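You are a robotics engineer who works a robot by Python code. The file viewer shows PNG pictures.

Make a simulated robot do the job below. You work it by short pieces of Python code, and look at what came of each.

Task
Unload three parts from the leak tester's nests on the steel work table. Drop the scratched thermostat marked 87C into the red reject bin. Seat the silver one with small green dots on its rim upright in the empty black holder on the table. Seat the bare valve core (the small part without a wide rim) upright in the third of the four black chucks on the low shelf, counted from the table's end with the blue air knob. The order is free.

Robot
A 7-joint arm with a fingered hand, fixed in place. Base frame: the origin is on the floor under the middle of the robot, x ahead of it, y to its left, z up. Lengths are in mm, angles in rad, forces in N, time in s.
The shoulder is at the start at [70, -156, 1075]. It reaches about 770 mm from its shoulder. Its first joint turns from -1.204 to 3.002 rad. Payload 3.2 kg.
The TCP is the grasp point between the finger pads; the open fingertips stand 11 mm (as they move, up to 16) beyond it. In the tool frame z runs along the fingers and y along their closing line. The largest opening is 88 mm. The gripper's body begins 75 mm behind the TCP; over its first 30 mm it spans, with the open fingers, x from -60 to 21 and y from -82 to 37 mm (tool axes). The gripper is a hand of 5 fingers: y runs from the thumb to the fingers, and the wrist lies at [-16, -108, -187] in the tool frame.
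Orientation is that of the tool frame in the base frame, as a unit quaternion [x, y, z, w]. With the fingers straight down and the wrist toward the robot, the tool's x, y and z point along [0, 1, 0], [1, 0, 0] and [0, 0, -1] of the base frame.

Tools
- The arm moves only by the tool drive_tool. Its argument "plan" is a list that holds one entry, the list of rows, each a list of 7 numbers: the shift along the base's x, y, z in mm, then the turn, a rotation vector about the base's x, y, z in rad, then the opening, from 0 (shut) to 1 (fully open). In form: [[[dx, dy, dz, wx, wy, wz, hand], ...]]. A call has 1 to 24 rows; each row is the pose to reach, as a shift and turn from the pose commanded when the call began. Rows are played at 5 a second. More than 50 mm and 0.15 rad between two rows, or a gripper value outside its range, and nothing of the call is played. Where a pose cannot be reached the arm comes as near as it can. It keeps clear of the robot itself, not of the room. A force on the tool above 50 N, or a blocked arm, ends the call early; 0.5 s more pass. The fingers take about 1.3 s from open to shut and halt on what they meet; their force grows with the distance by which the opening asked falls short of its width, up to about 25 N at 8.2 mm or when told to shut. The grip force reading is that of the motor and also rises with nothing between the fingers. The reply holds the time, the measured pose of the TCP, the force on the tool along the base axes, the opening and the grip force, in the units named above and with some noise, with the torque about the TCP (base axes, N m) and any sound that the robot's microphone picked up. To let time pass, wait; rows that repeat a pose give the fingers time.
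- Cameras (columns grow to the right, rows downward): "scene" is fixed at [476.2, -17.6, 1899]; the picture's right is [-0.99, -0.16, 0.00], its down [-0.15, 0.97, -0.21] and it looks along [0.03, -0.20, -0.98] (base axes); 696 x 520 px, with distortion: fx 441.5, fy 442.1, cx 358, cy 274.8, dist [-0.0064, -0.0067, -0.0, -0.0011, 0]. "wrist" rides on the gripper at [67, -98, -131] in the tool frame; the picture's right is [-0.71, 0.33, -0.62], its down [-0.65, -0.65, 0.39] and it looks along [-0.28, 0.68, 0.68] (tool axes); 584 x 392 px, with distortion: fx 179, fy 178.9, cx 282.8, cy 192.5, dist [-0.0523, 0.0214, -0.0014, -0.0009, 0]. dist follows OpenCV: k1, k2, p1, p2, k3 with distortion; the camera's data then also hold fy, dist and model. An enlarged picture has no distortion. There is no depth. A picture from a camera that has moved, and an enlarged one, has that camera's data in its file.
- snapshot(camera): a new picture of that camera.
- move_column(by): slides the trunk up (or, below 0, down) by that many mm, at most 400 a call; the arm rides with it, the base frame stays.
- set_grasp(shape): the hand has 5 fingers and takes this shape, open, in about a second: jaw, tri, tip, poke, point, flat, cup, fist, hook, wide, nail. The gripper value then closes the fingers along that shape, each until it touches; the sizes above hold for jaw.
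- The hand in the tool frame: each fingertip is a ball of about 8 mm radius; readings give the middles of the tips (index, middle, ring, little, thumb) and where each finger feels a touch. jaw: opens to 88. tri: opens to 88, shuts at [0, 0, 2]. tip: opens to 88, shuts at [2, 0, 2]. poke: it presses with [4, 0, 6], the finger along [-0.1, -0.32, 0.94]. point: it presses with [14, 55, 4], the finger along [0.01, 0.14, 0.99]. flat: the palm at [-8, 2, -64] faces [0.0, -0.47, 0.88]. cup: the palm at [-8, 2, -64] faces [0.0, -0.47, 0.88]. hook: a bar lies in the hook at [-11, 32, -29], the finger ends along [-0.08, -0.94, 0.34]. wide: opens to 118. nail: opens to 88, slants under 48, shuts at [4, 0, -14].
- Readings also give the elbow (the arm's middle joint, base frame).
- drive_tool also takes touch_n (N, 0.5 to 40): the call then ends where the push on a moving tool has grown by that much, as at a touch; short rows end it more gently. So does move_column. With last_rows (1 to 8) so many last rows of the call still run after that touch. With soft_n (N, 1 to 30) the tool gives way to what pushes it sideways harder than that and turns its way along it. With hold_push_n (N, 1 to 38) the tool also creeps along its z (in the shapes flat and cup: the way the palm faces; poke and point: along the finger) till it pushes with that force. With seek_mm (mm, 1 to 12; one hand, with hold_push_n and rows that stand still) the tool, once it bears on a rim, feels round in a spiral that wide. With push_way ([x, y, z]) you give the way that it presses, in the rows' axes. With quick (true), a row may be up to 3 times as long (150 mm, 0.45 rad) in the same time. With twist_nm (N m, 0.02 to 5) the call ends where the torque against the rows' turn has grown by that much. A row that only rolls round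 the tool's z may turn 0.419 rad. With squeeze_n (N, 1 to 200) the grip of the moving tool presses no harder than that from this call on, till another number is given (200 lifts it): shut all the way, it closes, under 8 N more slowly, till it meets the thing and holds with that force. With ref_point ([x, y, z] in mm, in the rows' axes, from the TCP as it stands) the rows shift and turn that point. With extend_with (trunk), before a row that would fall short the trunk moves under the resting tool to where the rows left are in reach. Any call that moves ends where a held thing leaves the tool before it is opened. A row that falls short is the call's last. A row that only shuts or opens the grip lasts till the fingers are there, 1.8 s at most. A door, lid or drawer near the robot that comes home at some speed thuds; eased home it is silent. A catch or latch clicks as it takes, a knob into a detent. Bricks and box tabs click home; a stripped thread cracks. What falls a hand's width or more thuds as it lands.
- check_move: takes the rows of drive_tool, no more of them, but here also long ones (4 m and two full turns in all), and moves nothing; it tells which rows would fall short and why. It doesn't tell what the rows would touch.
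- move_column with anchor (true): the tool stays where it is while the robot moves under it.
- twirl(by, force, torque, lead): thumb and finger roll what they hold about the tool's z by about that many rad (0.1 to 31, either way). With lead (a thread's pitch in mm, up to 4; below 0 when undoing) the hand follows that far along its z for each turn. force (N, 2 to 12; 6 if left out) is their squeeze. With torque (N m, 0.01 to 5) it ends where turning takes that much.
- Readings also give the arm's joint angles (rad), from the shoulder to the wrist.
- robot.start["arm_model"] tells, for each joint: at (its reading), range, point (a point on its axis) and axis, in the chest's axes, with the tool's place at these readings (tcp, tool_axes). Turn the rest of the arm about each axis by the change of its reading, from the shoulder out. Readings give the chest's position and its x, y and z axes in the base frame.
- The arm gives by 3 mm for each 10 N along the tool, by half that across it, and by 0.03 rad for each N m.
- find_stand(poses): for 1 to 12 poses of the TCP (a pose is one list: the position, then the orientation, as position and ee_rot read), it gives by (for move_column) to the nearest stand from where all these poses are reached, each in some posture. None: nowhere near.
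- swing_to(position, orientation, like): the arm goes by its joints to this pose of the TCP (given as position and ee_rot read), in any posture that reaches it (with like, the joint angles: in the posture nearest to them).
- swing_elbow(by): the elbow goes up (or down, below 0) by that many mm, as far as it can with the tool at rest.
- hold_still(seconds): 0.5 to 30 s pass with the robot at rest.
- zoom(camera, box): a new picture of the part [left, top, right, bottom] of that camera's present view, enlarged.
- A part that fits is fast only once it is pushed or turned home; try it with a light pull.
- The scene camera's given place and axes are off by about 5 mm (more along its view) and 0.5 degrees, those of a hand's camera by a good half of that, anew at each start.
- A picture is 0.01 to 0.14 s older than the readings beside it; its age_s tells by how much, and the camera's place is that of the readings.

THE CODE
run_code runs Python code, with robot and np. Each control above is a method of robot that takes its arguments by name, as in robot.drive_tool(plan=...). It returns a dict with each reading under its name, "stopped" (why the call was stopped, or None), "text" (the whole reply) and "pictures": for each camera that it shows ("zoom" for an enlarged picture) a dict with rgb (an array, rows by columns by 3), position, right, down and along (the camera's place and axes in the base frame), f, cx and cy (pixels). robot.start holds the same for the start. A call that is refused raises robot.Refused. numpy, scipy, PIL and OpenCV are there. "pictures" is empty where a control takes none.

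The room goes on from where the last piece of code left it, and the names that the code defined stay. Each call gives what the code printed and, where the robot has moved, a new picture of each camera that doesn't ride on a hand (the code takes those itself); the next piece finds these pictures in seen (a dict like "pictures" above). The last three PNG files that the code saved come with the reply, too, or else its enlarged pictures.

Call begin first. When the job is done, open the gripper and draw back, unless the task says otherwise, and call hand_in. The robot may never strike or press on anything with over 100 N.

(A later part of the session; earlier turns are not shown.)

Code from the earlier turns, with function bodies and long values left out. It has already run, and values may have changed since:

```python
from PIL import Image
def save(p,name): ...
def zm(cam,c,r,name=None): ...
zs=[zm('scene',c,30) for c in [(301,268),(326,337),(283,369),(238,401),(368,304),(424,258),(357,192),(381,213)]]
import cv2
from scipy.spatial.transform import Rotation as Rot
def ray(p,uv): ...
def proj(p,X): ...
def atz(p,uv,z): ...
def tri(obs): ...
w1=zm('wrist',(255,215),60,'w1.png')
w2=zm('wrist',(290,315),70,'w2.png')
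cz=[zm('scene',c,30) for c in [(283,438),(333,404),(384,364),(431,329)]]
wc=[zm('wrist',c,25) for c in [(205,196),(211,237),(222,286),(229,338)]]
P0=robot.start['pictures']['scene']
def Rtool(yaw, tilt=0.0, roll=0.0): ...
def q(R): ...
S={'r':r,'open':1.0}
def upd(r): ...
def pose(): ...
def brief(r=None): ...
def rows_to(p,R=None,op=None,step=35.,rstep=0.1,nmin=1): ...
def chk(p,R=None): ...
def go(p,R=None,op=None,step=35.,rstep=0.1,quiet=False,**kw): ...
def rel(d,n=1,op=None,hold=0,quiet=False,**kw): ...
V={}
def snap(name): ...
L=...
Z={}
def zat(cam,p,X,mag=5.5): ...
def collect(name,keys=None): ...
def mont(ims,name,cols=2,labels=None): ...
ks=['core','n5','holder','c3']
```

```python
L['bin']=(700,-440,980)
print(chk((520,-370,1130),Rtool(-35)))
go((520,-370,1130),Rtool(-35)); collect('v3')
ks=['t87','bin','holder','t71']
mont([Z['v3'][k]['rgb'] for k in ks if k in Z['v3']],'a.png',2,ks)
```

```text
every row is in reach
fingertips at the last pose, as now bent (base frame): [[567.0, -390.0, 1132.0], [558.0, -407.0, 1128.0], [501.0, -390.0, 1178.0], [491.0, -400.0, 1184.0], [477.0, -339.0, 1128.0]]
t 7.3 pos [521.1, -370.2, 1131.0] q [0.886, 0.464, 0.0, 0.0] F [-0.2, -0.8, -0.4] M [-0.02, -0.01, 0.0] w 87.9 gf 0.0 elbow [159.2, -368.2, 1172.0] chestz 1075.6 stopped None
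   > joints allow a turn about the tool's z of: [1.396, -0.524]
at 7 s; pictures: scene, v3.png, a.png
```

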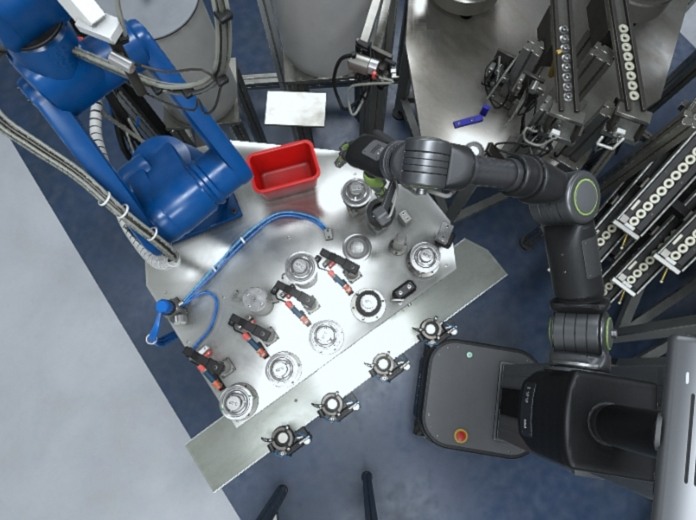

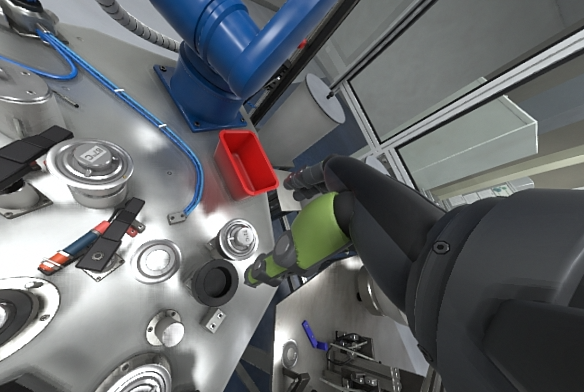

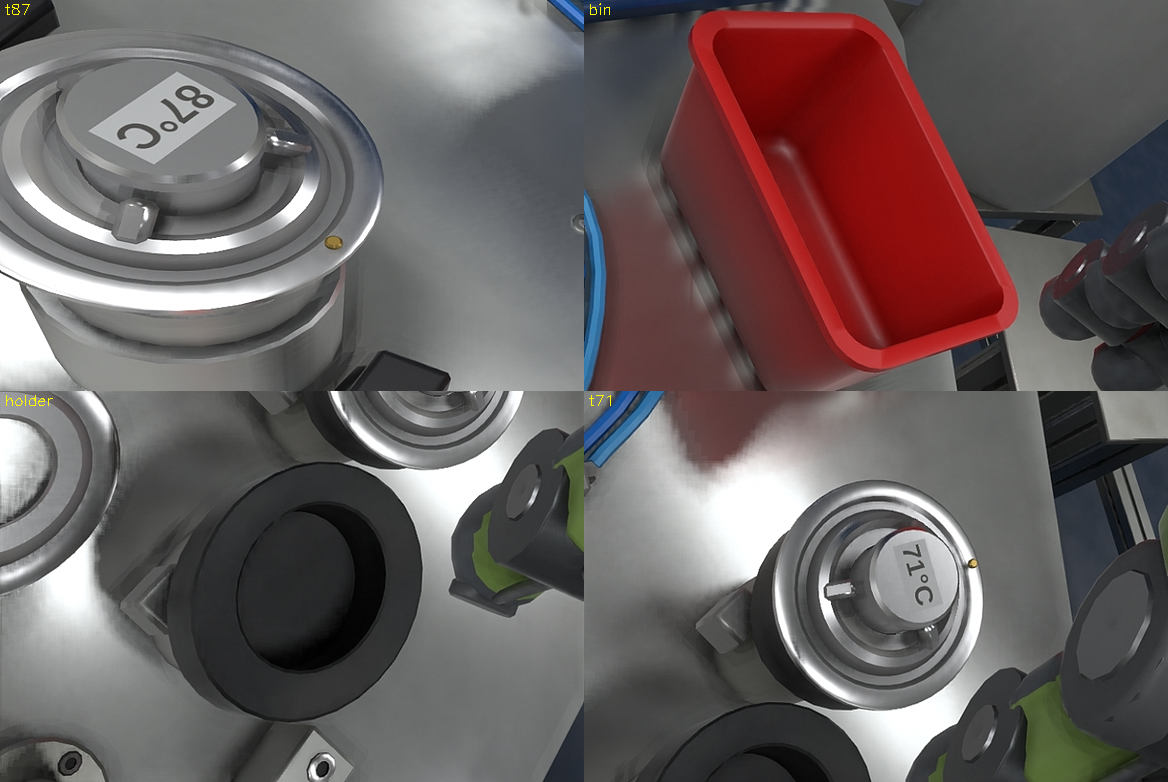

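```python
print(chk((520,-130,1110),Rtool(35)))
go((520,-130,1110),Rtool(35)); collect('v4')
print(chk((650,30,1070),Rtool(15,30)))
go((650,30,1070),Rtool(15,30)); collect('v5')
ks=['n1','n2','n3','core']
mont([Z['v5'][k]['rgb'] for k in ks if k in Z['v5']],'a.png',2,ks)
```

```text
would fall short: row 7 (row 7: joint 7 at its end (1 is at the shoulder); short by 21.0 mm and 0.105 rad; another posture of the arm reaches the last pose; with extend_with the robot looks for a place from which the rows are in reach)
fingertips at the last pose, as now bent (base frame): [[555.0, -92.0, 1111.0], [568.0, -108.0, 1107.0], [532.0, -154.0, 1157.0], [538.0, -168.0, 1163.0], [476.0, -160.0, 1107.0]]
t 10.7 pos [520.7, -146.7, 1111.9] q [0.501, 0.865, 0.001, 0.001] F [-0.5, 0.5, 0.4] M [0.0, -0.03, -0.01] w 87.9 gf 0.1 elbow [228.1, -346.8, 1118.4] chestz 1075.8 stopped None
   > out of reach, approached as far as the arm can: row 13 (row 13: joint 7 at its end (1 is at the shoulder); short by 17.0 mm and 0.087 rad)
   > joints allow a turn about the tool's z of: [2.269, 0.0]
every row is in reach
fingertips at the last pose, as now bent (base frame): [[687.0, 51.0, 1094.0], [696.0, 32.0, 1092.0], [630.0, -4.0, 1107.0], [628.0, -19.0, 1111.0], [605.0, 18.0, 1040.0]]
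t 12.8 pos [649.7, 29.7, 1067.4] q [0.588, 0.767, 0.205, 0.155] F [-0.9, -0.8, 0.1] M [0.01, -0.03, 0.02] w 87.9 gf 0.1 elbow [292.3, -265.9, 1090.0] chestz 1069.0 stopped None
   > joints allow a turn about the tool's z of: [1.571, -0.349]
at 13 s; pictures: scene, v4.png, v5.png, a.png
```

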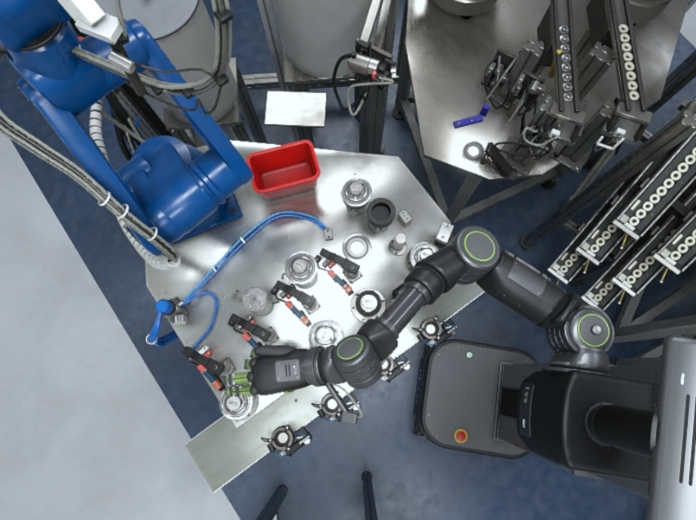

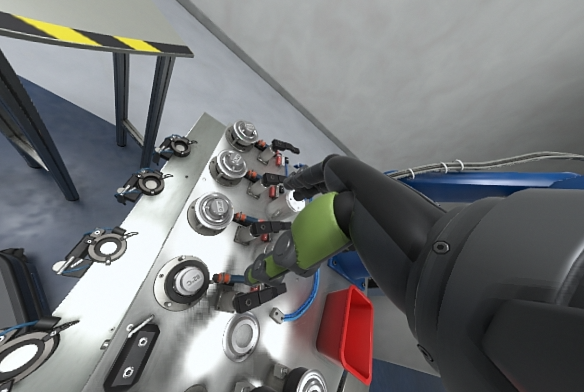

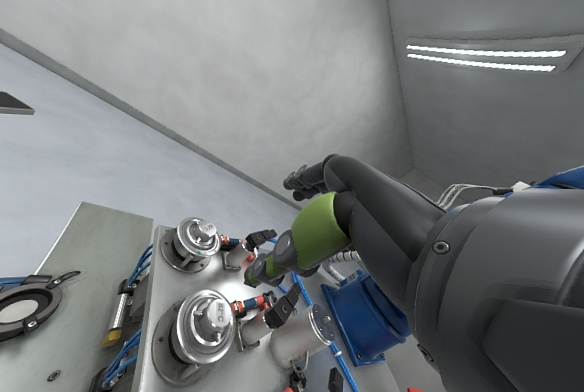

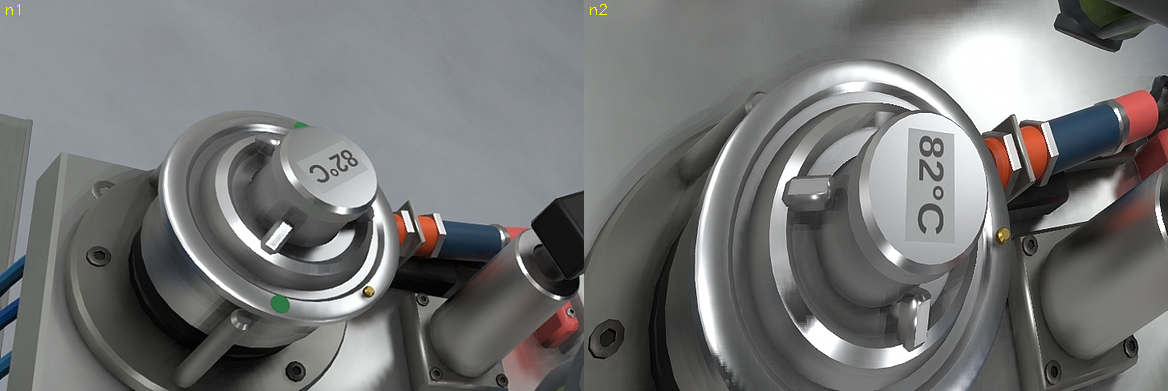

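```python
from scipy.optimize import least_squares
for z in zs+cz+[P0]: z['cam']='scene'; z['view']='scene'
pose0=(np.array(robot.start['position'],float),Rot.from_quat(robot.start['ee_rot']).as_matrix())
for z in wc+[w1,w2]: z['cam']='wrist'; z['view']='v0'
for vn in Z:
    for z in list(Z[vn].values())+[V[vn]]: z['cam']='wrist'; z['view']=vn
OBS={
'n1pin':[(zs[3],(367,142)),(Z['v1']['n1'],(332,254)),(Z['v5']['n1'],(368,291))],
'n1dot':[(zs[3],(450,213)),(Z['v1']['n1'],(286,248)),(Z['v5']['n1'],(280,303))],
'n1a':[(zs[3],(437,377)),(Z['v1']['n1'],(198,219)),(Z['v5']['n1'],(98,255))],
'n1b':[(zs[3],(416,130)),(Z['v1']['n1'],(296,297)),(Z['v5']['n1'],(295,371))],
'n2pin':[(zs[2],(282,143)),(Z['v5']['n2'],(418,236))],
'n2a':[(zs[2],(430,372)),(Z['v5']['n2'],(21,338))],
'n3pin':[(zs[1],(225,194)),(Z['v1']['n3'],(349,168))],
'n3a':[(zs[1],(424,364)),(Z['v1']['n3'],(179,218))],
'n4a':[(zs[4],(424,371)),(Z['v2']['core'],(157,291))],
'n4b':[(zs[4],(390,144)),(Z['v2']['core'],(392,272))],
'n5pin':[(zs[5],(406,143)),(Z['v2']['n5'],(403,233))],
'n5a':[(zs[5],(419,381)),(Z['v2']['n5'],(184,294)),(Z['v1']['n5'],(147,377))],
'n5c':[(zs[5],(216,303)),(Z['v2']['n5'],(255,96)),(Z['v1']['n5'],(262,177))],
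't71pin':[(zs[6],(327,135)),(Z['v3']['t71'],(389,172))],
't87pin':[(zs[0],(420,150)),(Z['v3']['t87'],(333,242))],
'c3s1':[(cz[2],(246,267)),(wc[2],(324,112)),(Z['v2']['c3'],(296,111))],
'c3s2':[(cz[2],(383,166)),(wc[2],(345,236)),(Z['v2']['c3'],(387,236))],
'c3s3':[(cz[2],(402,338)),(wc[2],(234,210)),(Z['v2']['c3'],(130,270))],
'c1s1':[(cz[0],(235,276)),(wc[0],(345,141))],
'c1s2':[(cz[0],(382,168)),(wc[0],(361,237))],
'c4s1':[(cz[3],(258,264)),(wc[3],(337,114))],
'blk':[(zs[7],(574,307)),(Z['v1']['n5'],(512,293)),(Z['v3']['holder'],(322,377))],
'post':[(zs[5],(184,140)),(Z['v1']['n5'],(359,199)),(Z['v2']['n5'],(374,58)),(Z['v3']['holder'],(70,371))],
}
CAL=dict(scene=np.zeros(6),wrist=np.zeros(6),views={})
def corr(p,cal=None,useview=True):
    cal=cal or CAL
    A=np.stack([p['right'],p['down'],p['along']],1)
    c=cal[p.get('cam','wrist')].copy()
    if useview and p.get('view') in cal['views']: c=c+cal['views'][p['view']]
    o=dict(p); o['position']=p['position']+A@c[:3]
    B=A@Rot.from_rotvec(c[3:]).as_matrix()
    o['right'],o['down'],o['along']=B[:,0],B[:,1],B[:,2]
    return o
def ba(OBS,sv=(0.5,0.0015),verbose=True):
    names=list(OBS); views=sorted({p['view'] for o in OBS.values() for p,_ in o}-{'scene'})
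    X0=np.array([tri([(corr(p),uv) for p,uv in OBS[n]])[0] for n in names])
    nv=len(views)
    def unpack(x):
        return dict(scene=x[:6],wrist=x[6:12],views={v:x[12+6*i:18+6*i] for i,v in enumerate(views)}),x[12+6*nv:].reshape(-1,3)
    def res(x,parts=False):
        cal,X=unpack(x); r=[]; cache={}
        for n,Xi in zip(names,X):
            for p,uv in OBS[n]:
                if id(p) not in cache: cache[id(p)]=corr(p,cal)
                r.append(proj(cache[id(p)],Xi)-uv)
        r=np.concatenate(r)
        if parts: return r.reshape(-1,2)
        pri=[x[:3]/np.array([5,5,8]),x[3:6]/0.009,x[6:9]/3,x[9:12]/0.005]+[x[12+6*i:18+6*i]/np.array([sv[0]]*3+[sv[1]]*3) for i in range(nv)]
        return np.concatenate([r/1.0]+pri)
    x0=np.concatenate([CAL['scene'],CAL['wrist'],np.zeros(6*nv),X0.ravel()])
    xs=np.concatenate([np.tile([1,1,1,.002,.002,.002],2+nv),np.ones(X0.size)])
    sol=least_squares(res,x0,x_scale=xs,loss='soft_l1',f_scale=2.5)
    cal,X=unpack(sol.x); r=res(sol.x,True)
    if verbose:
        f=lambda c:(np.round(c[:3],2).tolist(),np.round(c[3:]*1000,1).tolist())
        print('rms',np.sqrt((r**2).mean()),'scene',f(cal['scene']),'wrist',f(cal['wrist']))
        for v in views: print(v,f(cal['views'][v]))
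        i=0
        for n,Xi in zip(names,X):
            k=len(OBS[n]); print(n,Xi,np.linalg.norm(r[i:i+k],axis=1)); i+=k
    return cal,dict(zip(names,X))
CAL,PT=ba(OBS)
```

```text
rms 8.444882255517829 scene ([0.94, 5.85, -0.75], [13.2, 4.9, -7.6]) wrist ([0.26, 0.33, 2.02], [-3.8, 2.3, -0.0])
v0 ([0.44, -0.17, 0.07], [1.8, 2.3, -1.2])
v1 ([-0.19, 0.19, -0.32], [0.4, -0.8, 0.7])
v2 ([-0.05, 0.04, 0.89], [0.7, 2.1, -0.6])
v3 ([0.12, 0.04, -0.59], [-20.9, -1.9, 1.7])
v5 ([-0.3, -0.09, 0.1], [0.7, -1.1, -0.6])
n1pin [708.9  53.4 937.3] [1.  0.8 0.7]
n1dot [685.4  66.7 936.6] [0.7 0.2 0.7]
n1a [687.2 108.7 904.2] [0.1 1.5 0.8]
n1b [705.4  51.1 904. ] [0.2 0.2 0.2]
n2pin [649.1 -23.4 936.6] [1.2 1. ]
n2a [606.9  26.7 902.9] [1.3 0.9]
n3pin [582.7 -90.5 936.3] [0.4 0.7]
n3a [527.6 -58.4 903.6] [1.  1.6]
n4a [ 446.4 -144.8  903.1] [0.1 0.1]
n4b [ 464.5 -202.7  904.5] [0.6 0.6]
n5pin [ 351.2 -323.9  935. ] [0.6 0.7]
n5a [ 334.9 -269.9  898.3] [0.3 0.8 0.3]
n5c [ 391.8 -282.5  898.4] [0.4 0.5 0. ]
t71pin [ 548.1 -456.1  938.5] [ 3.  10.7]
t87pin [ 610.7 -238.9  981.8] [12.7  3.5]
c3s1 [435.1 -42.  754. ] [0.3 0.2 0.2]
c3s2 [399.6 -77.5 754.5] [0.4 0.3 0.4]
c3s3 [386.7 -29.  754.4] [1.1 0.7 0.4]
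c1s1 [654.2 175.9 756.4] [0.4 0.8]
c1s2 [618.8 140.6 756.9] [0.1 0.1]
c4s1 [ 325.1 -150.9  752.4] [0.1 0.1]
blk [ 413.5 -387.3  920.9] [19.2  1.3  5.6]
post [ 407.5 -326.5  898.2] [ 3.   0.9  1.1 86.8]
at 13 s; pictures: none, as the robot has not moved
```

```python
OBS['post']=OBS['post'][:3]
CAL=dict(scene=np.zeros(6),wrist=np.zeros(6),views={})
CAL,PT=ba(OBS)
```

```text
rms 2.445680861788063 scene ([1.54, 4.83, -0.66], [11.7, 5.6, -6.3]) wrist ([-0.4, 0.88, 1.41], [-4.9, 2.6, 2.0])
v0 ([0.44, -0.22, 0.03], [2.1, 2.1, -1.1])
v1 ([-0.21, 0.19, -0.29], [0.8, -1.6, -0.0])
v2 ([0.14, 0.3, 0.83], [-0.2, 2.2, -1.6])
v3 ([-0.14, -0.14, -0.55], [-13.2, -1.2, 9.3])
v5 ([-0.21, -0.09, 0.1], [0.8, -1.0, -0.7])
n1pin [708.2  53.4 936.5] [1.  0.7 0.7]
n1dot [684.7  66.7 935.9] [0.7 0.2 0.7]
n1a [686.5 108.8 903.5] [0.2 1.6 0.8]
n1b [704.6  51.1 903.2] [0.2 0.2 0.2]
n2pin [648.2 -23.4 935.6] [1.1 0.9]
n2a [606.   26.9 902.2] [1.3 0.9]
n3pin [581.6 -90.5 935.6] [0.3 0.6]
n3a [526.6 -58.2 902.9] [0.9 1.5]
n4a [ 445.1 -144.5  902.7] [0. 0.]
n4b [ 463.2 -202.5  903.9] [0.6 0.6]
n5pin [ 349.6 -323.6  934.3] [0.8 0.9]
n5a [ 333.3 -269.4  897.9] [0.1 0.6 0.4]
n5c [ 390.2 -282.2  897.9] [0.6 0.6 0.1]
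t71pin [ 545.3 -446.4  958. ] [1.2 1.7]
t87pin [ 608.3 -238.4  993. ] [3.5 2.3]
c3s1 [433.9 -41.5 753.2] [0.2 0.2 0.2]
c3s2 [398.3 -77.  753.6] [0.3 0.3 0.4]
c3s3 [385.5 -28.4 753.6] [1.1 0.8 0.3]
c1s1 [653.4 176.2 756.2] [0.5 0.9]
c1s2 [617.9 141.  756.6] [0. 0.]
c4s1 [ 323.6 -150.3  751.4] [0. 0.]
blk [ 412.1 -386.5  920.5] [17.9  0.9 17.7]
post [ 405.5 -326.   898.5] [1.  0.9 0.8]
at 13 s; pictures: none, as the robot has not moved
```

```python
OBS['blk']=OBS['blk'][:2]
OBS['blkA']=[(zs[7],(538,261)),(Z['v1']['n5'],(540,270)),(Z['v3']['holder'],(322,377))]
CAL=dict(scene=np.zeros(6),wrist=np.zeros(6),views={})
CAL,PT=ba(OBS)
```

```text
rms 0.32224822263749436 scene ([0.73, -0.63, 2.4], [4.7, 5.5, -5.5]) wrist ([-0.97, 0.7, 1.86], [-0.6, 2.0, -1.1])
v0 ([0.05, -0.09, 0.08], [0.8, 0.4, -0.0])
v1 ([0.08, 0.12, -0.28], [-0.7, 0.4, 0.1])
v2 ([0.03, -0.01, 0.23], [-0.3, 0.0, 0.2])
v3 ([-0.08, 0.11, -0.09], [-0.3, -0.3, -0.0])
v5 ([-0.12, -0.12, 0.11], [0.5, -0.4, -0.3])
n1pin [708.6  54.2 937.2] [0.3 0.2 0.2]
n1dot [685.2  67.4 936.4] [0.2 0.4 0.5]
n1a [687.2 109.6 903.8] [0.2 1.2 0.5]
n1b [705.   51.9 904.2] [0.3 0.3 0.2]
n2pin [648.6 -22.5 936.8] [0.5 0.4]
n2a [606.5  27.6 903.5] [0.4 0.3]
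n3pin [582.  -89.4 937.1] [0.1 0.2]
n3a [527.2 -57.1 904.3] [0.1 0.2]
n4a [ 445.9 -142.8  903.1] [0.5 0.4]
n4b [ 463.9 -200.5  905.1] [0.7 0.8]
n5pin [ 351.3 -320.3  937.5] [0.5 0.5]
n5a [ 335.2 -266.2  902.7] [0.3 0.6 0.5]
n5c [ 391.4 -278.9  902.2] [1.1 0.8 0.4]
t71pin [ 543.6 -429.7  987.7] [0.1 0.1]
t87pin [ 609.1 -237.9  992.9] [0.1 0.1]
c3s1 [434.7 -39.3 752.6] [0.1 0.3 0.3]
c3s2 [399.2 -74.9 752.8] [0.7 0.2 0.5]
c3s3 [386.3 -26.3 752.8] [0.4 0.3 0.3]
c1s1 [654.8 178.8 752.7] [0.2 0.3]
c1s2 [619.1 143.4 753.6] [0.2 0.4]
c4s1 [ 324.8 -147.5  752.7] [0. 0.]
blk [ 411.7 -375.3  930.7] [0.1 0.1]
post [ 406.7 -322.1  902.8] [0.8 0.7 0.3]
blkA [ 423.2 -386.3  931.3] [0.7 0.7 0.1]
at 13 s; pictures: none, as the robot has not moved
```

```python
from scipy.ndimage import gaussian_filter, map_coordinates
from scipy.optimize import minimize
def circ(c,r,n=120,a0=0,a1=360,N=None):
    a=np.radians(np.linspace(a0,a1,n,endpoint=False))
    P=np.stack([r*np.cos(a),r*np.sin(a),0*a],1)
    if N is not None: P=P@N.T
    return P+np.array(c)
def overlay(p,circles,up=1):
    im=np.ascontiguousarray(p['rgb']).copy(); cp=corr(p)
    if up!=1: im=cv2.resize(im,None,fx=up,fy=up,interpolation=cv2.INTER_CUBIC)
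    cols=[(255,0,0),(0,255,0),(0,200,255),(255,0,255),(255,255,0),(255,128,0)]
    for i,cr in enumerate(circles):
        c,r=cr[:2]
        for u,v in proj(cp,circ(c,r,72,N=cr[2] if len(cr)>2 else None)):
            if abs(u)<5000 and abs(v)<5000: cv2.circle(im,(int(round((u+.5)*up-.5)),int(round((v+.5)*up-.5))),1,cols[i%6],-1)
    return im
def fitcirc(ps,c,r,sig=(3,1.5,0.8),fixr=False,fixz=False):
    x=np.array(list(c)+[r],float); cps=[corr(p) for p in ps]
    for s in sig:
        G=[]
        for p in ps:
            g=np.log(p['rgb'].astype(float).mean(2)+15)
            G.append((gaussian_filter(g,s,order=(0,1)),gaussian_filter(g,s,order=(1,0))))
        def cost(y):
            t=0; y=y.copy()
            if fixr: y[3]=r
            if fixz: y[2]=c[2]
            for cp,(gx,gy) in zip(cps,G):
                uv=proj(cp,circ(y[:3],y[3],180)); tg=np.roll(uv,-1,0)-np.roll(uv,1,0); tg/=np.linalg.norm(tg,axis=1)[:,None]
                a=map_coordinates(gx,[uv[:,1],uv[:,0]],order=1); b=map_coordinates(gy,[uv[:,1],uv[:,0]],order=1)
                t-=np.sqrt(np.abs(a*tg[:,1]-b*tg[:,0])+1e-6).mean()
            return t
        x=minimize(cost,x,method='Nelder-Mead',options=dict(initial_simplex=np.vstack([x,x+np.eye(4)*s*0.25]),xatol=.02,fatol=1e-6)).x
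        if fixr: x[3]=r
        if fixz: x[2]=c[2]
    return x
T=lambda o:tri([(corr(p),uv) for p,uv in o])
print('n1cap',T([(zs[3],(309,277)),(Z['v1']['n1'],(311,178)),(Z['v5']['n1'],(329,167))]))
print('n3cap',T([(zs[1],(335,240)),(Z['v1']['n3'],(322,186))]))
print('core',T([(zs[4],(353,233)),(Z['v2']['core'],(316,179))]))
print('holder',T([(zs[7],(349,243)),(Z['v1']['holder'],(310,212)),(Z['v3']['holder'],(310,195))]))
print('c3disc',T([(cz[2],(340,258)),(wc[2],(286,186)),(Z['v2']['c3'],(289,210))]))
mont([Z[v][k]['rgb'] for v,k in [('v4','core'),('v4','n3'),('v2','n3'),('v1','c3'),('v4','c3'),('v4','n1')]],'a.png',2)
```

```text
n1cap (array([711.3,  85.8, 954.3]), [0.20451557669928924, 0.21147801555284942, 0.2785437294025176])
n3cap (array([551.4, -81.4, 953.9]), [0.07448249144509447, 0.07448249144496362])
core (array([ 470.2, -167.8,  953.2]), [0.2301084264688558, 0.2301084264689461])
holder (array([ 473.4, -365.9,  976. ]), [0.6269655073972707, 0.8970172571775108, 0.9204722241155778])
c3disc (array([406.8, -46.7, 735.1]), [0.1091287294935713, 0.019057236194918507, 0.09751621960510104])
at 13 s; pictures: a.png
```

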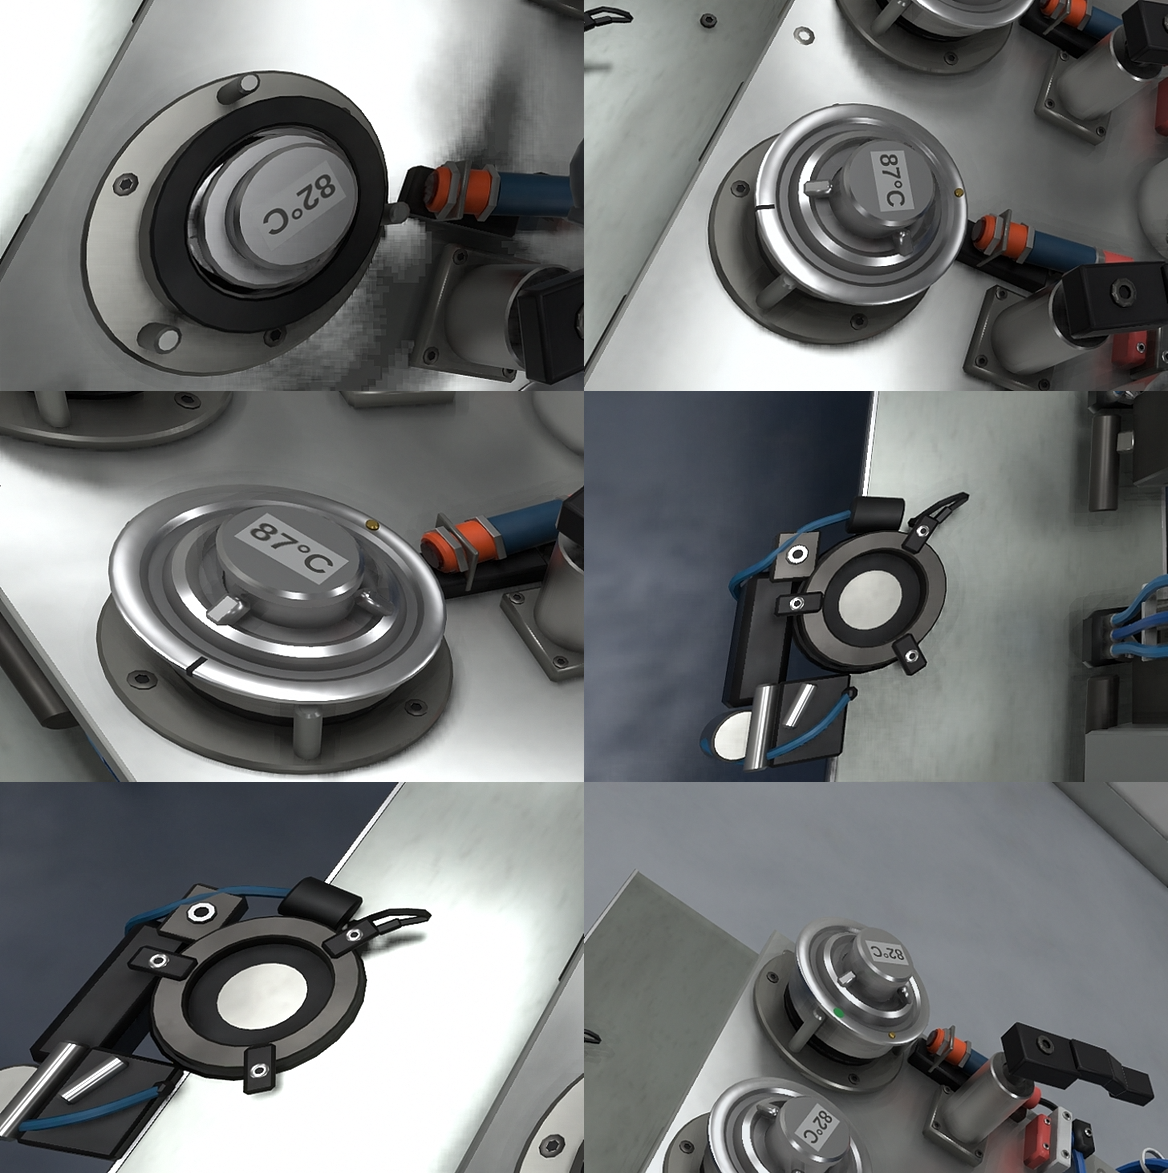

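```python
OBS['n4a'].append((Z['v4']['core'],(125,184))); OBS['n4b'].append((Z['v4']['core'],(275,336)))
OBS['n3pin']+= [(Z['v4']['n3'],(375,192)),(Z['v2']['n3'],(372,134))]
OBS['n3a']+= [(Z['v4']['n3'],(155,188)),(Z['v2']['n3'],(141,288))]
OBS['n3b']= [(Z['v4']['n3'],(274,322)),(Z['v2']['n3'],(415,316))]
OBS['c3s1']+=[(Z['v1']['c3'],(339,139)),(Z['v4']['c3'],(354,152))]
OBS['c3s2']+=[(Z['v1']['c3'],(327,265)),(Z['v4']['c3'],(260,288))]
OBS['c3s3']+=[(Z['v1']['c3'],(213,212)),(Z['v4']['c3'],(157,178))]
OBS['n1pin'].append((Z['v4']['n1'],(307,253))); OBS['n1a'].append((Z['v4']['n1'],(189,195))); OBS['n1b'].append((Z['v4']['n1'],(270,296)))
CAL,PT=ba(OBS)
print('c3 centre from screws',(PT['c3s1']+PT['c3s2']+PT['c3s3'])/3)
hv=[zs[7],Z['v1']['holder'],Z['v3']['holder']]
hi=fitcirc(hv,(473.4,-365.9,976),21); ho=fitcirc(hv,(473.4,-365.9,976),32); print('holder in',hi,'out',ho)
cv_=[cz[2],wc[2],Z['v1']['c3'],Z['v2']['c3'],Z['v4']['c3']]
ci=fitcirc(cv_,(406.8,-46.7,748),20); co=fitcirc(cv_,(406.8,-46.7,748),28); cd=fitcirc(cv_,(406.8,-46.7,735),12); print('chuck',ci,co,cd)
kv=[zs[4],Z['v2']['core'],Z['v4']['core']]
k1=fitcirc(kv,(470.2,-167.8,953.2),13.5);k2=fitcirc(kv,(470.2,-167.8,938),18,sig=(2,1));k3=fitcirc(kv,(470.2,-167.8,922),28.5);k4=fitcirc(kv,(470.2,-167.8,922),20,sig=(2,1)); print('core',k1,k2,k3,k4)
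mont([overlay(p,[(k[:3],k[3]) for k in (k1,k2,k3,k4)]) for p in kv]+[overlay(p,[(k[:3],k[3]) for k in (hi,ho)]+[((hi[0],hi[1],hi[2]-20),hi[3])]) for p in hv],'a.png',2)
mont([overlay(p,[(k[:3],k[3]) for k in (ci,co,cd)]) for p in cv_[:4]],'b.png',2)
```

```text
rms 0.34959947888568266 scene ([0.8, -2.22, 3.34], [4.0, 7.9, -4.7]) wrist ([0.94, 1.3, 0.67], [-3.2, 1.5, -1.3])
v0 ([0.02, -0.12, 0.22], [1.2, 0.5, 0.2])
v1 ([-0.17, 0.08, -0.51], [-0.6, -0.3, 0.3])
v2 ([0.05, -0.05, 0.35], [-0.1, -0.0, 0.1])
v3 ([-0.09, 0.21, -0.13], [-0.5, -0.3, -0.2])
v4 ([0.35, 0.09, 0.11], [-0.8, 0.8, -0.4])
v5 ([-0.13, -0.17, -0.04], [0.6, -0.6, -0.1])
n1pin [706.1  52.2 938.8] [0.3 0.4 0.3 0.8]
n1dot [682.8  65.4 938.2] [0.4 0.3 0.6]
n1a [684.8 107.4 905.7] [0.6 1.3 0.3 0.5]
n1b [702.4  50.  906.1] [0.3 0.1 0.2 0.5]
n2pin [646.2 -24.1 938.7] [0.2 0.2]
n2a [604.1  25.9 905.9] [0.6 0.4]
n3pin [579.7 -90.8 939.2] [0.1 0.1 0.1 0. ]
n3a [524.9 -58.5 906.7] [0.3 0.2 0.7 0.3]
n4a [ 443.9 -143.9  905.7] [0.4 0.4 0.2]
n4b [ 461.8 -201.4  907.4] [0.7 0.7 0.3]
n5pin [ 349.4 -320.6  940.3] [0.5 0.6]
n5a [ 333.4 -266.6  905.9] [0.3 0.5 0.4]
n5c [ 389.4 -279.3  905.2] [1.1 1.  0.4]
t71pin [ 541.  -429.8  990.3] [0.1 0.2]
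t87pin [ 606.5 -238.7  995.4] [0.2 0.2]
c3s1 [432.6 -40.6 755.7] [0.2 0.5 0.1 0.5 0.2]
c3s2 [397.1 -76.  755.5] [0.8 0.6 0.3 0.9 1. ]
c3s3 [384.2 -27.6 756.1] [0.6 0.5 0.1 0.3 0.8]
c1s1 [652.2 176.6 755.4] [0.1 0.1]
c1s2 [616.5 141.3 756.3] [0.3 0.6]
c4s1 [ 322.7 -148.4  756. ] [0.2 0.2]
blk [ 409.6 -375.4  933.6] [0. 0.]
post [ 404.6 -322.5  905.8] [0.8 0.7 0.2]
blkA [ 421.1 -386.4  934.2] [0.7 0.7 0.1]
n3b [ 540.9 -116.3  910.5] [0.3 0.2]
c3 centre from screws [404.6 -48.1 755.8]
holder in [ 471.8 -366.3  978.5   20.6] out [ 471.7 -366.8  978.2   31.8]
chuck [404.7 -48.1 751.1  19.6] [404.7 -48.2 752.3  26.1] [404.7 -48.1 737.8  11.9]
core [ 467.9 -167.9  956.8   13.6] [ 469.2 -168.   935.8   19.4] [ 467.9 -167.9  934.6   28.8] [ 469.7 -167.9  923.7   19.7]
at 13 s; pictures: a.png, b.png
```

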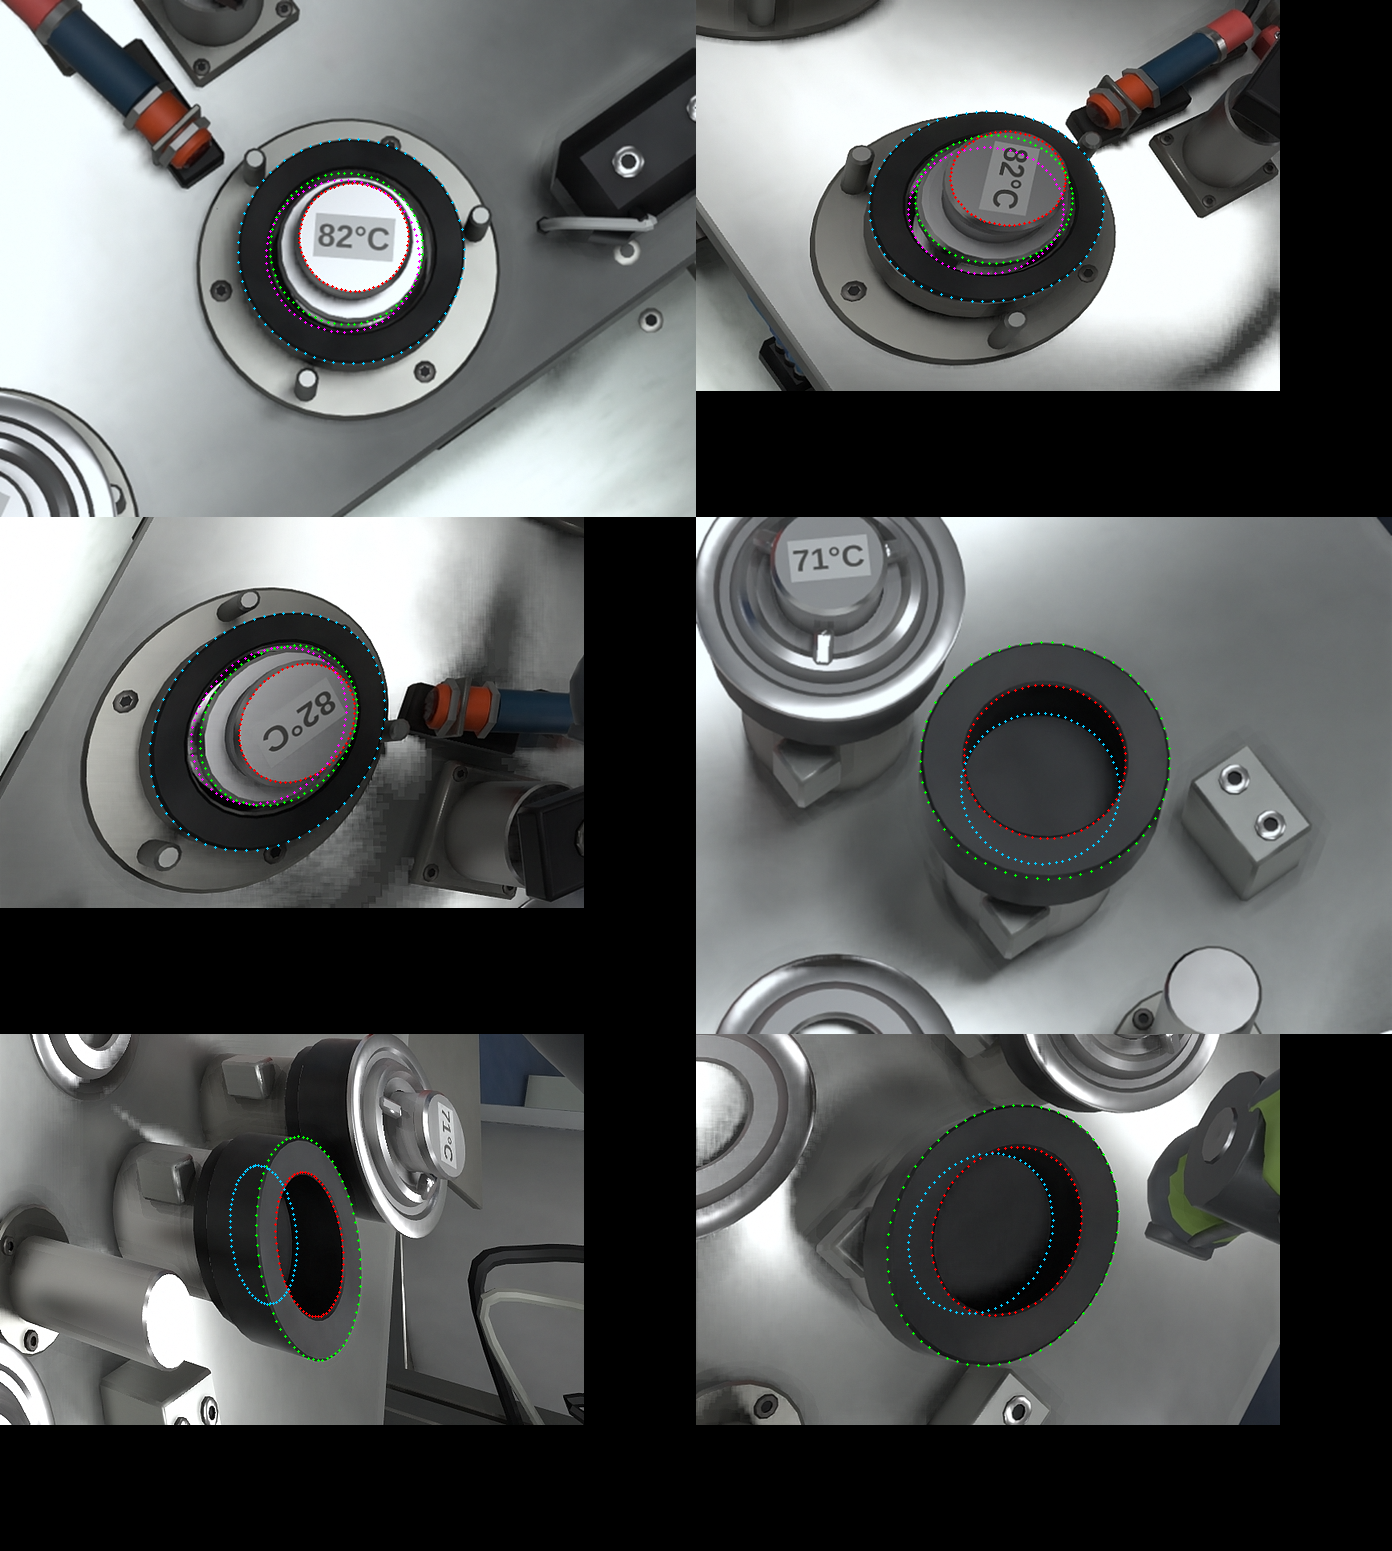

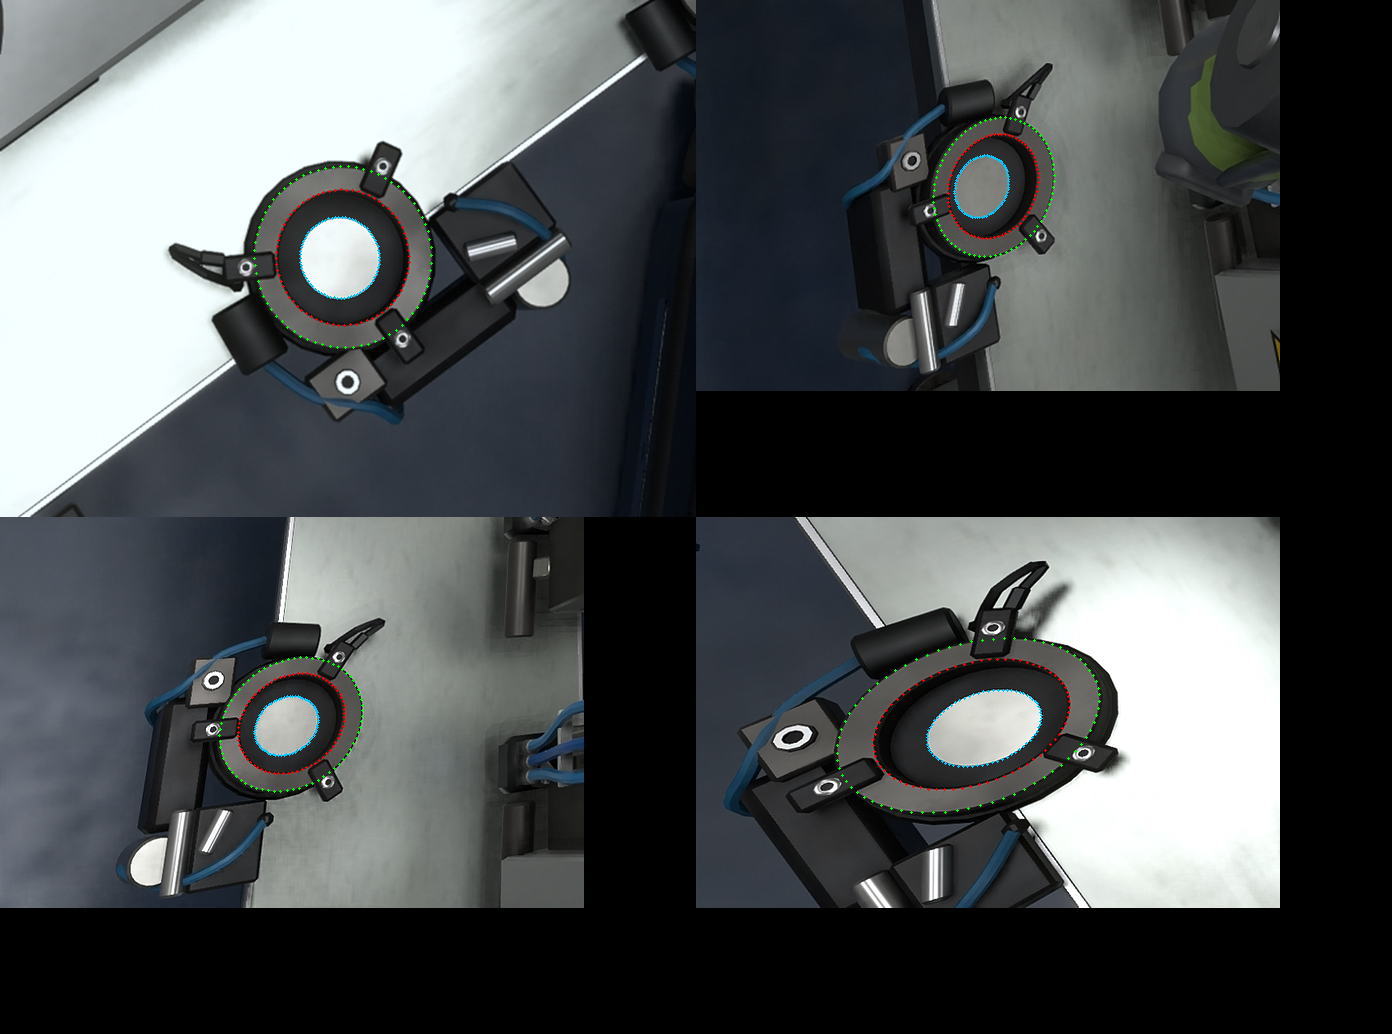

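```python
n1v=[zs[3],Z['v1']['n1'],Z['v5']['n1'],Z['v4']['n1']]
n1c=fitcirc(n1v,(709,84,956.5),13.6); n1r=fitcirc(n1v,(709,84,937),36); print(n1c,n1r)
n3v=[zs[1],Z['v1']['n3'],Z['v2']['n3'],Z['v4']['n3']]
n3c=fitcirc(n3v,(549.2,-82.7,956.5),13.6); n3r=fitcirc(n3v,(549.2,-82.7,937),36); print(n3c,n3r)
for t in (0,5,10,13,16,20):
    R=Rtool(14,t); w=np.array((709,84,951))+R@np.array([-16,-108,-187])
    print(t,w,np.linalg.norm(w-np.array([70,-155.2,1069])),chk((709,84,951),R).split('\n')[0], robot.find_stand(poses=[[709,84,951]+q(R)])['by'])
mont([overlay(p,[(k[:3],k[3]) for k in (n1c,n1r)]+[((n1c[0],n1c[1],942),14)]) for p in n1v[1:3]]+[overlay(p,[(k[:3],k[3]) for k in (n3c,n3r)]+[((n3c[0],n3c[1],942),14)]) for p in n3v[1:3]],'a.png',2)
```

```text
[708.8  83.4 956.9  13.6] [708.4  83.2 937.7  34.8]
[549.1 -82.7 957.5  13.6] [549.1 -82.7 938.   34.9]
0 [ 608.1   42.3 1138. ] 577.3343078547903 would fall short: row 3 (row 3: the arm is stretched; short by 21.0 mm and 0.07 rad; no clear posture reaches the last pose from here; it does with the tool turned by [0.454, -0.262, 0.0] rad about the base axes; with extend_with the robot looks for a place from which the rows are in reach) None
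5 [ 592.7   38.5 1127.9] 560.5041369087807 would fall short: row 3 (row 3: the arm is stretched; short by 6.0 mm and 0.017 rad; no clear posture reaches the last pose from here; it does with the tool turned by [0.454, -0.262, 0.035] rad about the base axes; with extend_with the robot looks for a place from which the rows are in reach) None
10 [ 578.2   34.9 1116.4] 544.6199204392531 every row is in reach None
13 [ 569.9   32.8 1108.9] 535.6310537532004 every row is in reach None
16 [ 562.1   30.9 1101. ] 527.1052186279336 every row is in reach None
20 [ 552.3   28.5 1089.8] 516.5384588537285 every row is in reach 0.0
at 13 s; pictures: scene, a.png
```

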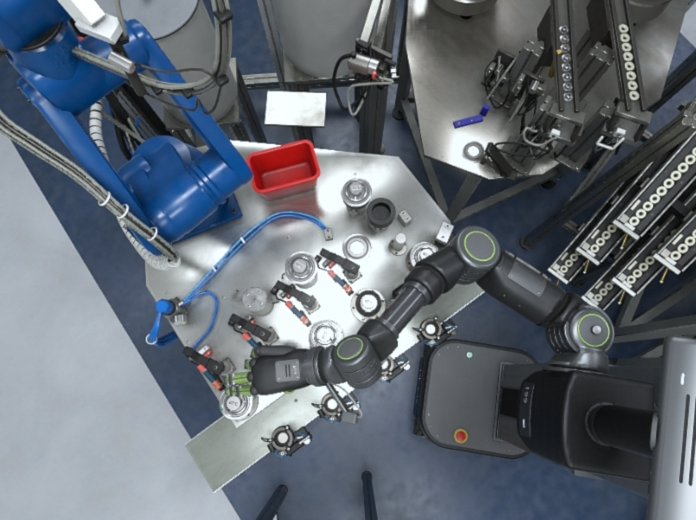

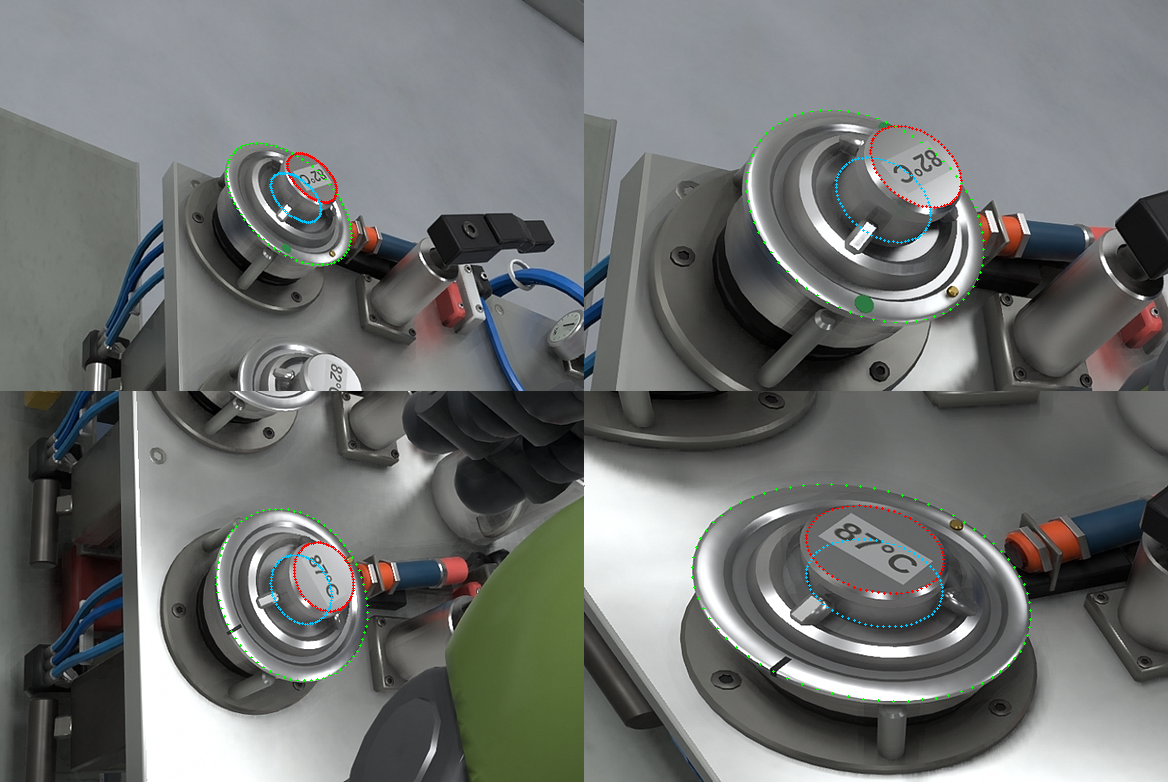

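```python
def sgo(p,R=None,**kw):
    t=chk(p,R)
    if not t.startswith('every row is in reach'):
        print('NOT MOVED:',t); raise RuntimeError('unreachable')
    return go(p,R,**kw)
sgo((549,-83,1040),Rtool(5,10))
for op in (0.7,0.55,0.45,0.35,0.3,0.25):
    r=rel((0,0,0),op=op,hold=1,quiet=True); print(op,r['gripper_width'],r['grip_force'],r['fingertips'])
brief()
p=snap('v6')
z=robot.zoom(camera='wrist',box=[200,160,350,270])['pictures']['zoom']; save(z,'a.png')
```

```text
t 14.2 pos [548.9, -82.4, 1041.6] q [0.673, 0.734, 0.069, 0.06] F [-0.7, 0.3, 0.3] M [0.01, 0.0, 0.01] w 87.9 gf 0.2 elbow [242.0, -336.3, 1093.4] chestz 1068.9 stopped None
   > joints allow a turn about the tool's z of: [2.094, -0.524]
0.7 61.0 0.0 [[8.7, 36.9, 1.5], [-9.6, 37.7, 3.9], [-27.7, -3.3, -47.8], [-42.3, -7.0, -52.3], [-0.7, -39.0, 3.0]]
0.55 49.8 0.0 [[9.0, 30.3, 2.7], [-10.5, 32.4, 3.5], [-27.7, -3.3, -47.8], [-42.3, -7.1, -53.3], [-0.2, -33.0, 2.4]]
0.45 42.9 0.2 [[8.9, 29.5, 2.9], [-9.0, 27.7, 3.2], [-27.7, -3.3, -47.8], [-42.3, -7.1, -53.3], [0.1, -28.3, 2.1]]
0.35 32.7 0.0 [[9.0, 22.9, 2.6], [-10.3, 23.1, 2.9], [-27.7, -3.3, -47.8], [-42.3, -7.1, -53.3], [0.1, -23.2, 2.1]]
0.3 25.8 0.0 [[9.0, 20.0, 3.0], [-9.7, 21.6, 3.9], [-27.7, -3.3, -47.8], [-42.3, -7.1, -53.3], [0.0, -21.6, 1.5]]
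0.25 23.3 0.1 [[8.9, 18.4, 3.4], [-9.5, 18.2, 3.4], [-27.7, -3.3, -47.8], [-42.3, -7.1, -53.3], [-0.2, -20.1, 1.5]]
t 22.0 pos [549.4, -82.3, 1041.4] q [0.673, 0.734, 0.067, 0.059] F [0.1, 0.1, -0.7] M [0.02, -0.01, -0.01] w 23.3 gf 0.1 elbow [240.7, -336.6, 1094.9] chestz 1068.9 stopped None
   > mean force: [-0.1, 0.07, 0.05]
   > joints allow a turn about the tool's z of: [2.094, -0.524]
at 22 s; pictures: scene, v6.png, a.png
```

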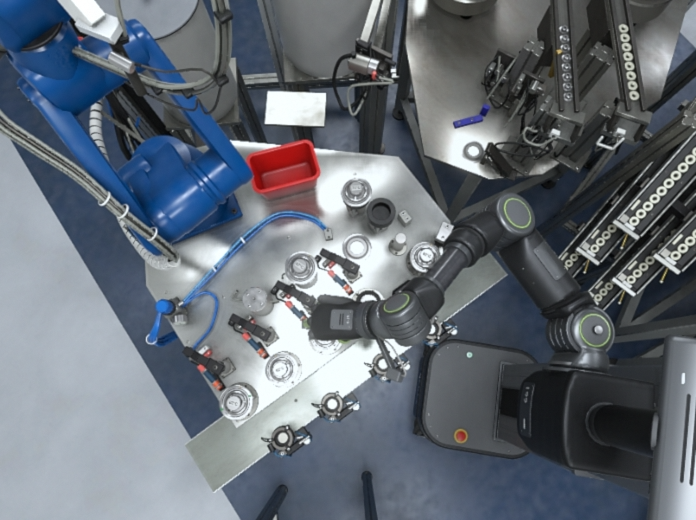

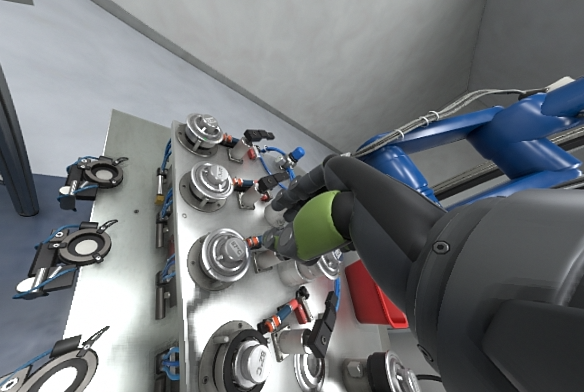

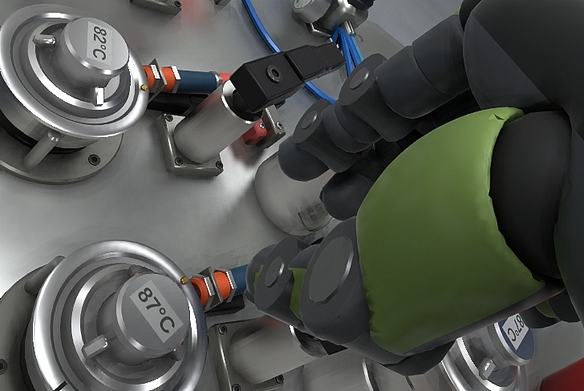

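```python
def tag(z,view): z['cam']='wrist'; z['view']=view; z['pose']=pose(); return z
def wz(X,mag=5.5,view='now'):
    p=robot.snapshot(camera='wrist')['pictures']['wrist']
    return tag(zat('wrist',p,X,mag),view)
def tips():
    p,R=pose(); return np.array(S['r']['fingertips'])@R.T+p
def drawballs(im,p,idx=(0,1,4)):
    cp=corr(p)
    for i in idx:
        X=tips()[i]; d=X-cp['position']; d/=np.linalg.norm(d)
        a=np.cross(d,[0,0,1.]); a/=np.linalg.norm(a); N=np.stack([a,np.cross(d,a),d],1)
        for u,v in proj(cp,circ(X,8,40,N=N)): cv2.circle(im,(int(round(u)),int(round(v))),1,(255,255,0),-1)
    return im
z=wz(pose()[0],5.5); z2=wz(n3c[:3],5.5)
print(fitcirc([z2],n3c[:3],13.6,fixr=True,fixz=True),fitcirc([z2],n3r[:3],34.9,fixr=True,fixz=True))
mont([drawballs(overlay(z,[]),z),overlay(z2,[(n3c[:3],13.6),(n3r[:3],34.9)])],'a.png')
print('rib n1',T([(zs[3],(409,264)),(Z['v5']['n1'],(269,247))]),'rib n3',T([(Z['v4']['n3'],(225,187)),(Z['v2']['n3'],(216,219))]))
```

```text
[548.8 -83.1 957.5  13.6] [548.9 -83.  938.   34.9]
rib n1 (array([689.4,  78.1, 941.5]), [0.2536148060582084, 0.25361480605821285]) rib n3 (array([525.2, -76. , 955.2]), [0.1698573744519418, 0.16985737445186008])
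at 22 s; pictures: a.png
```

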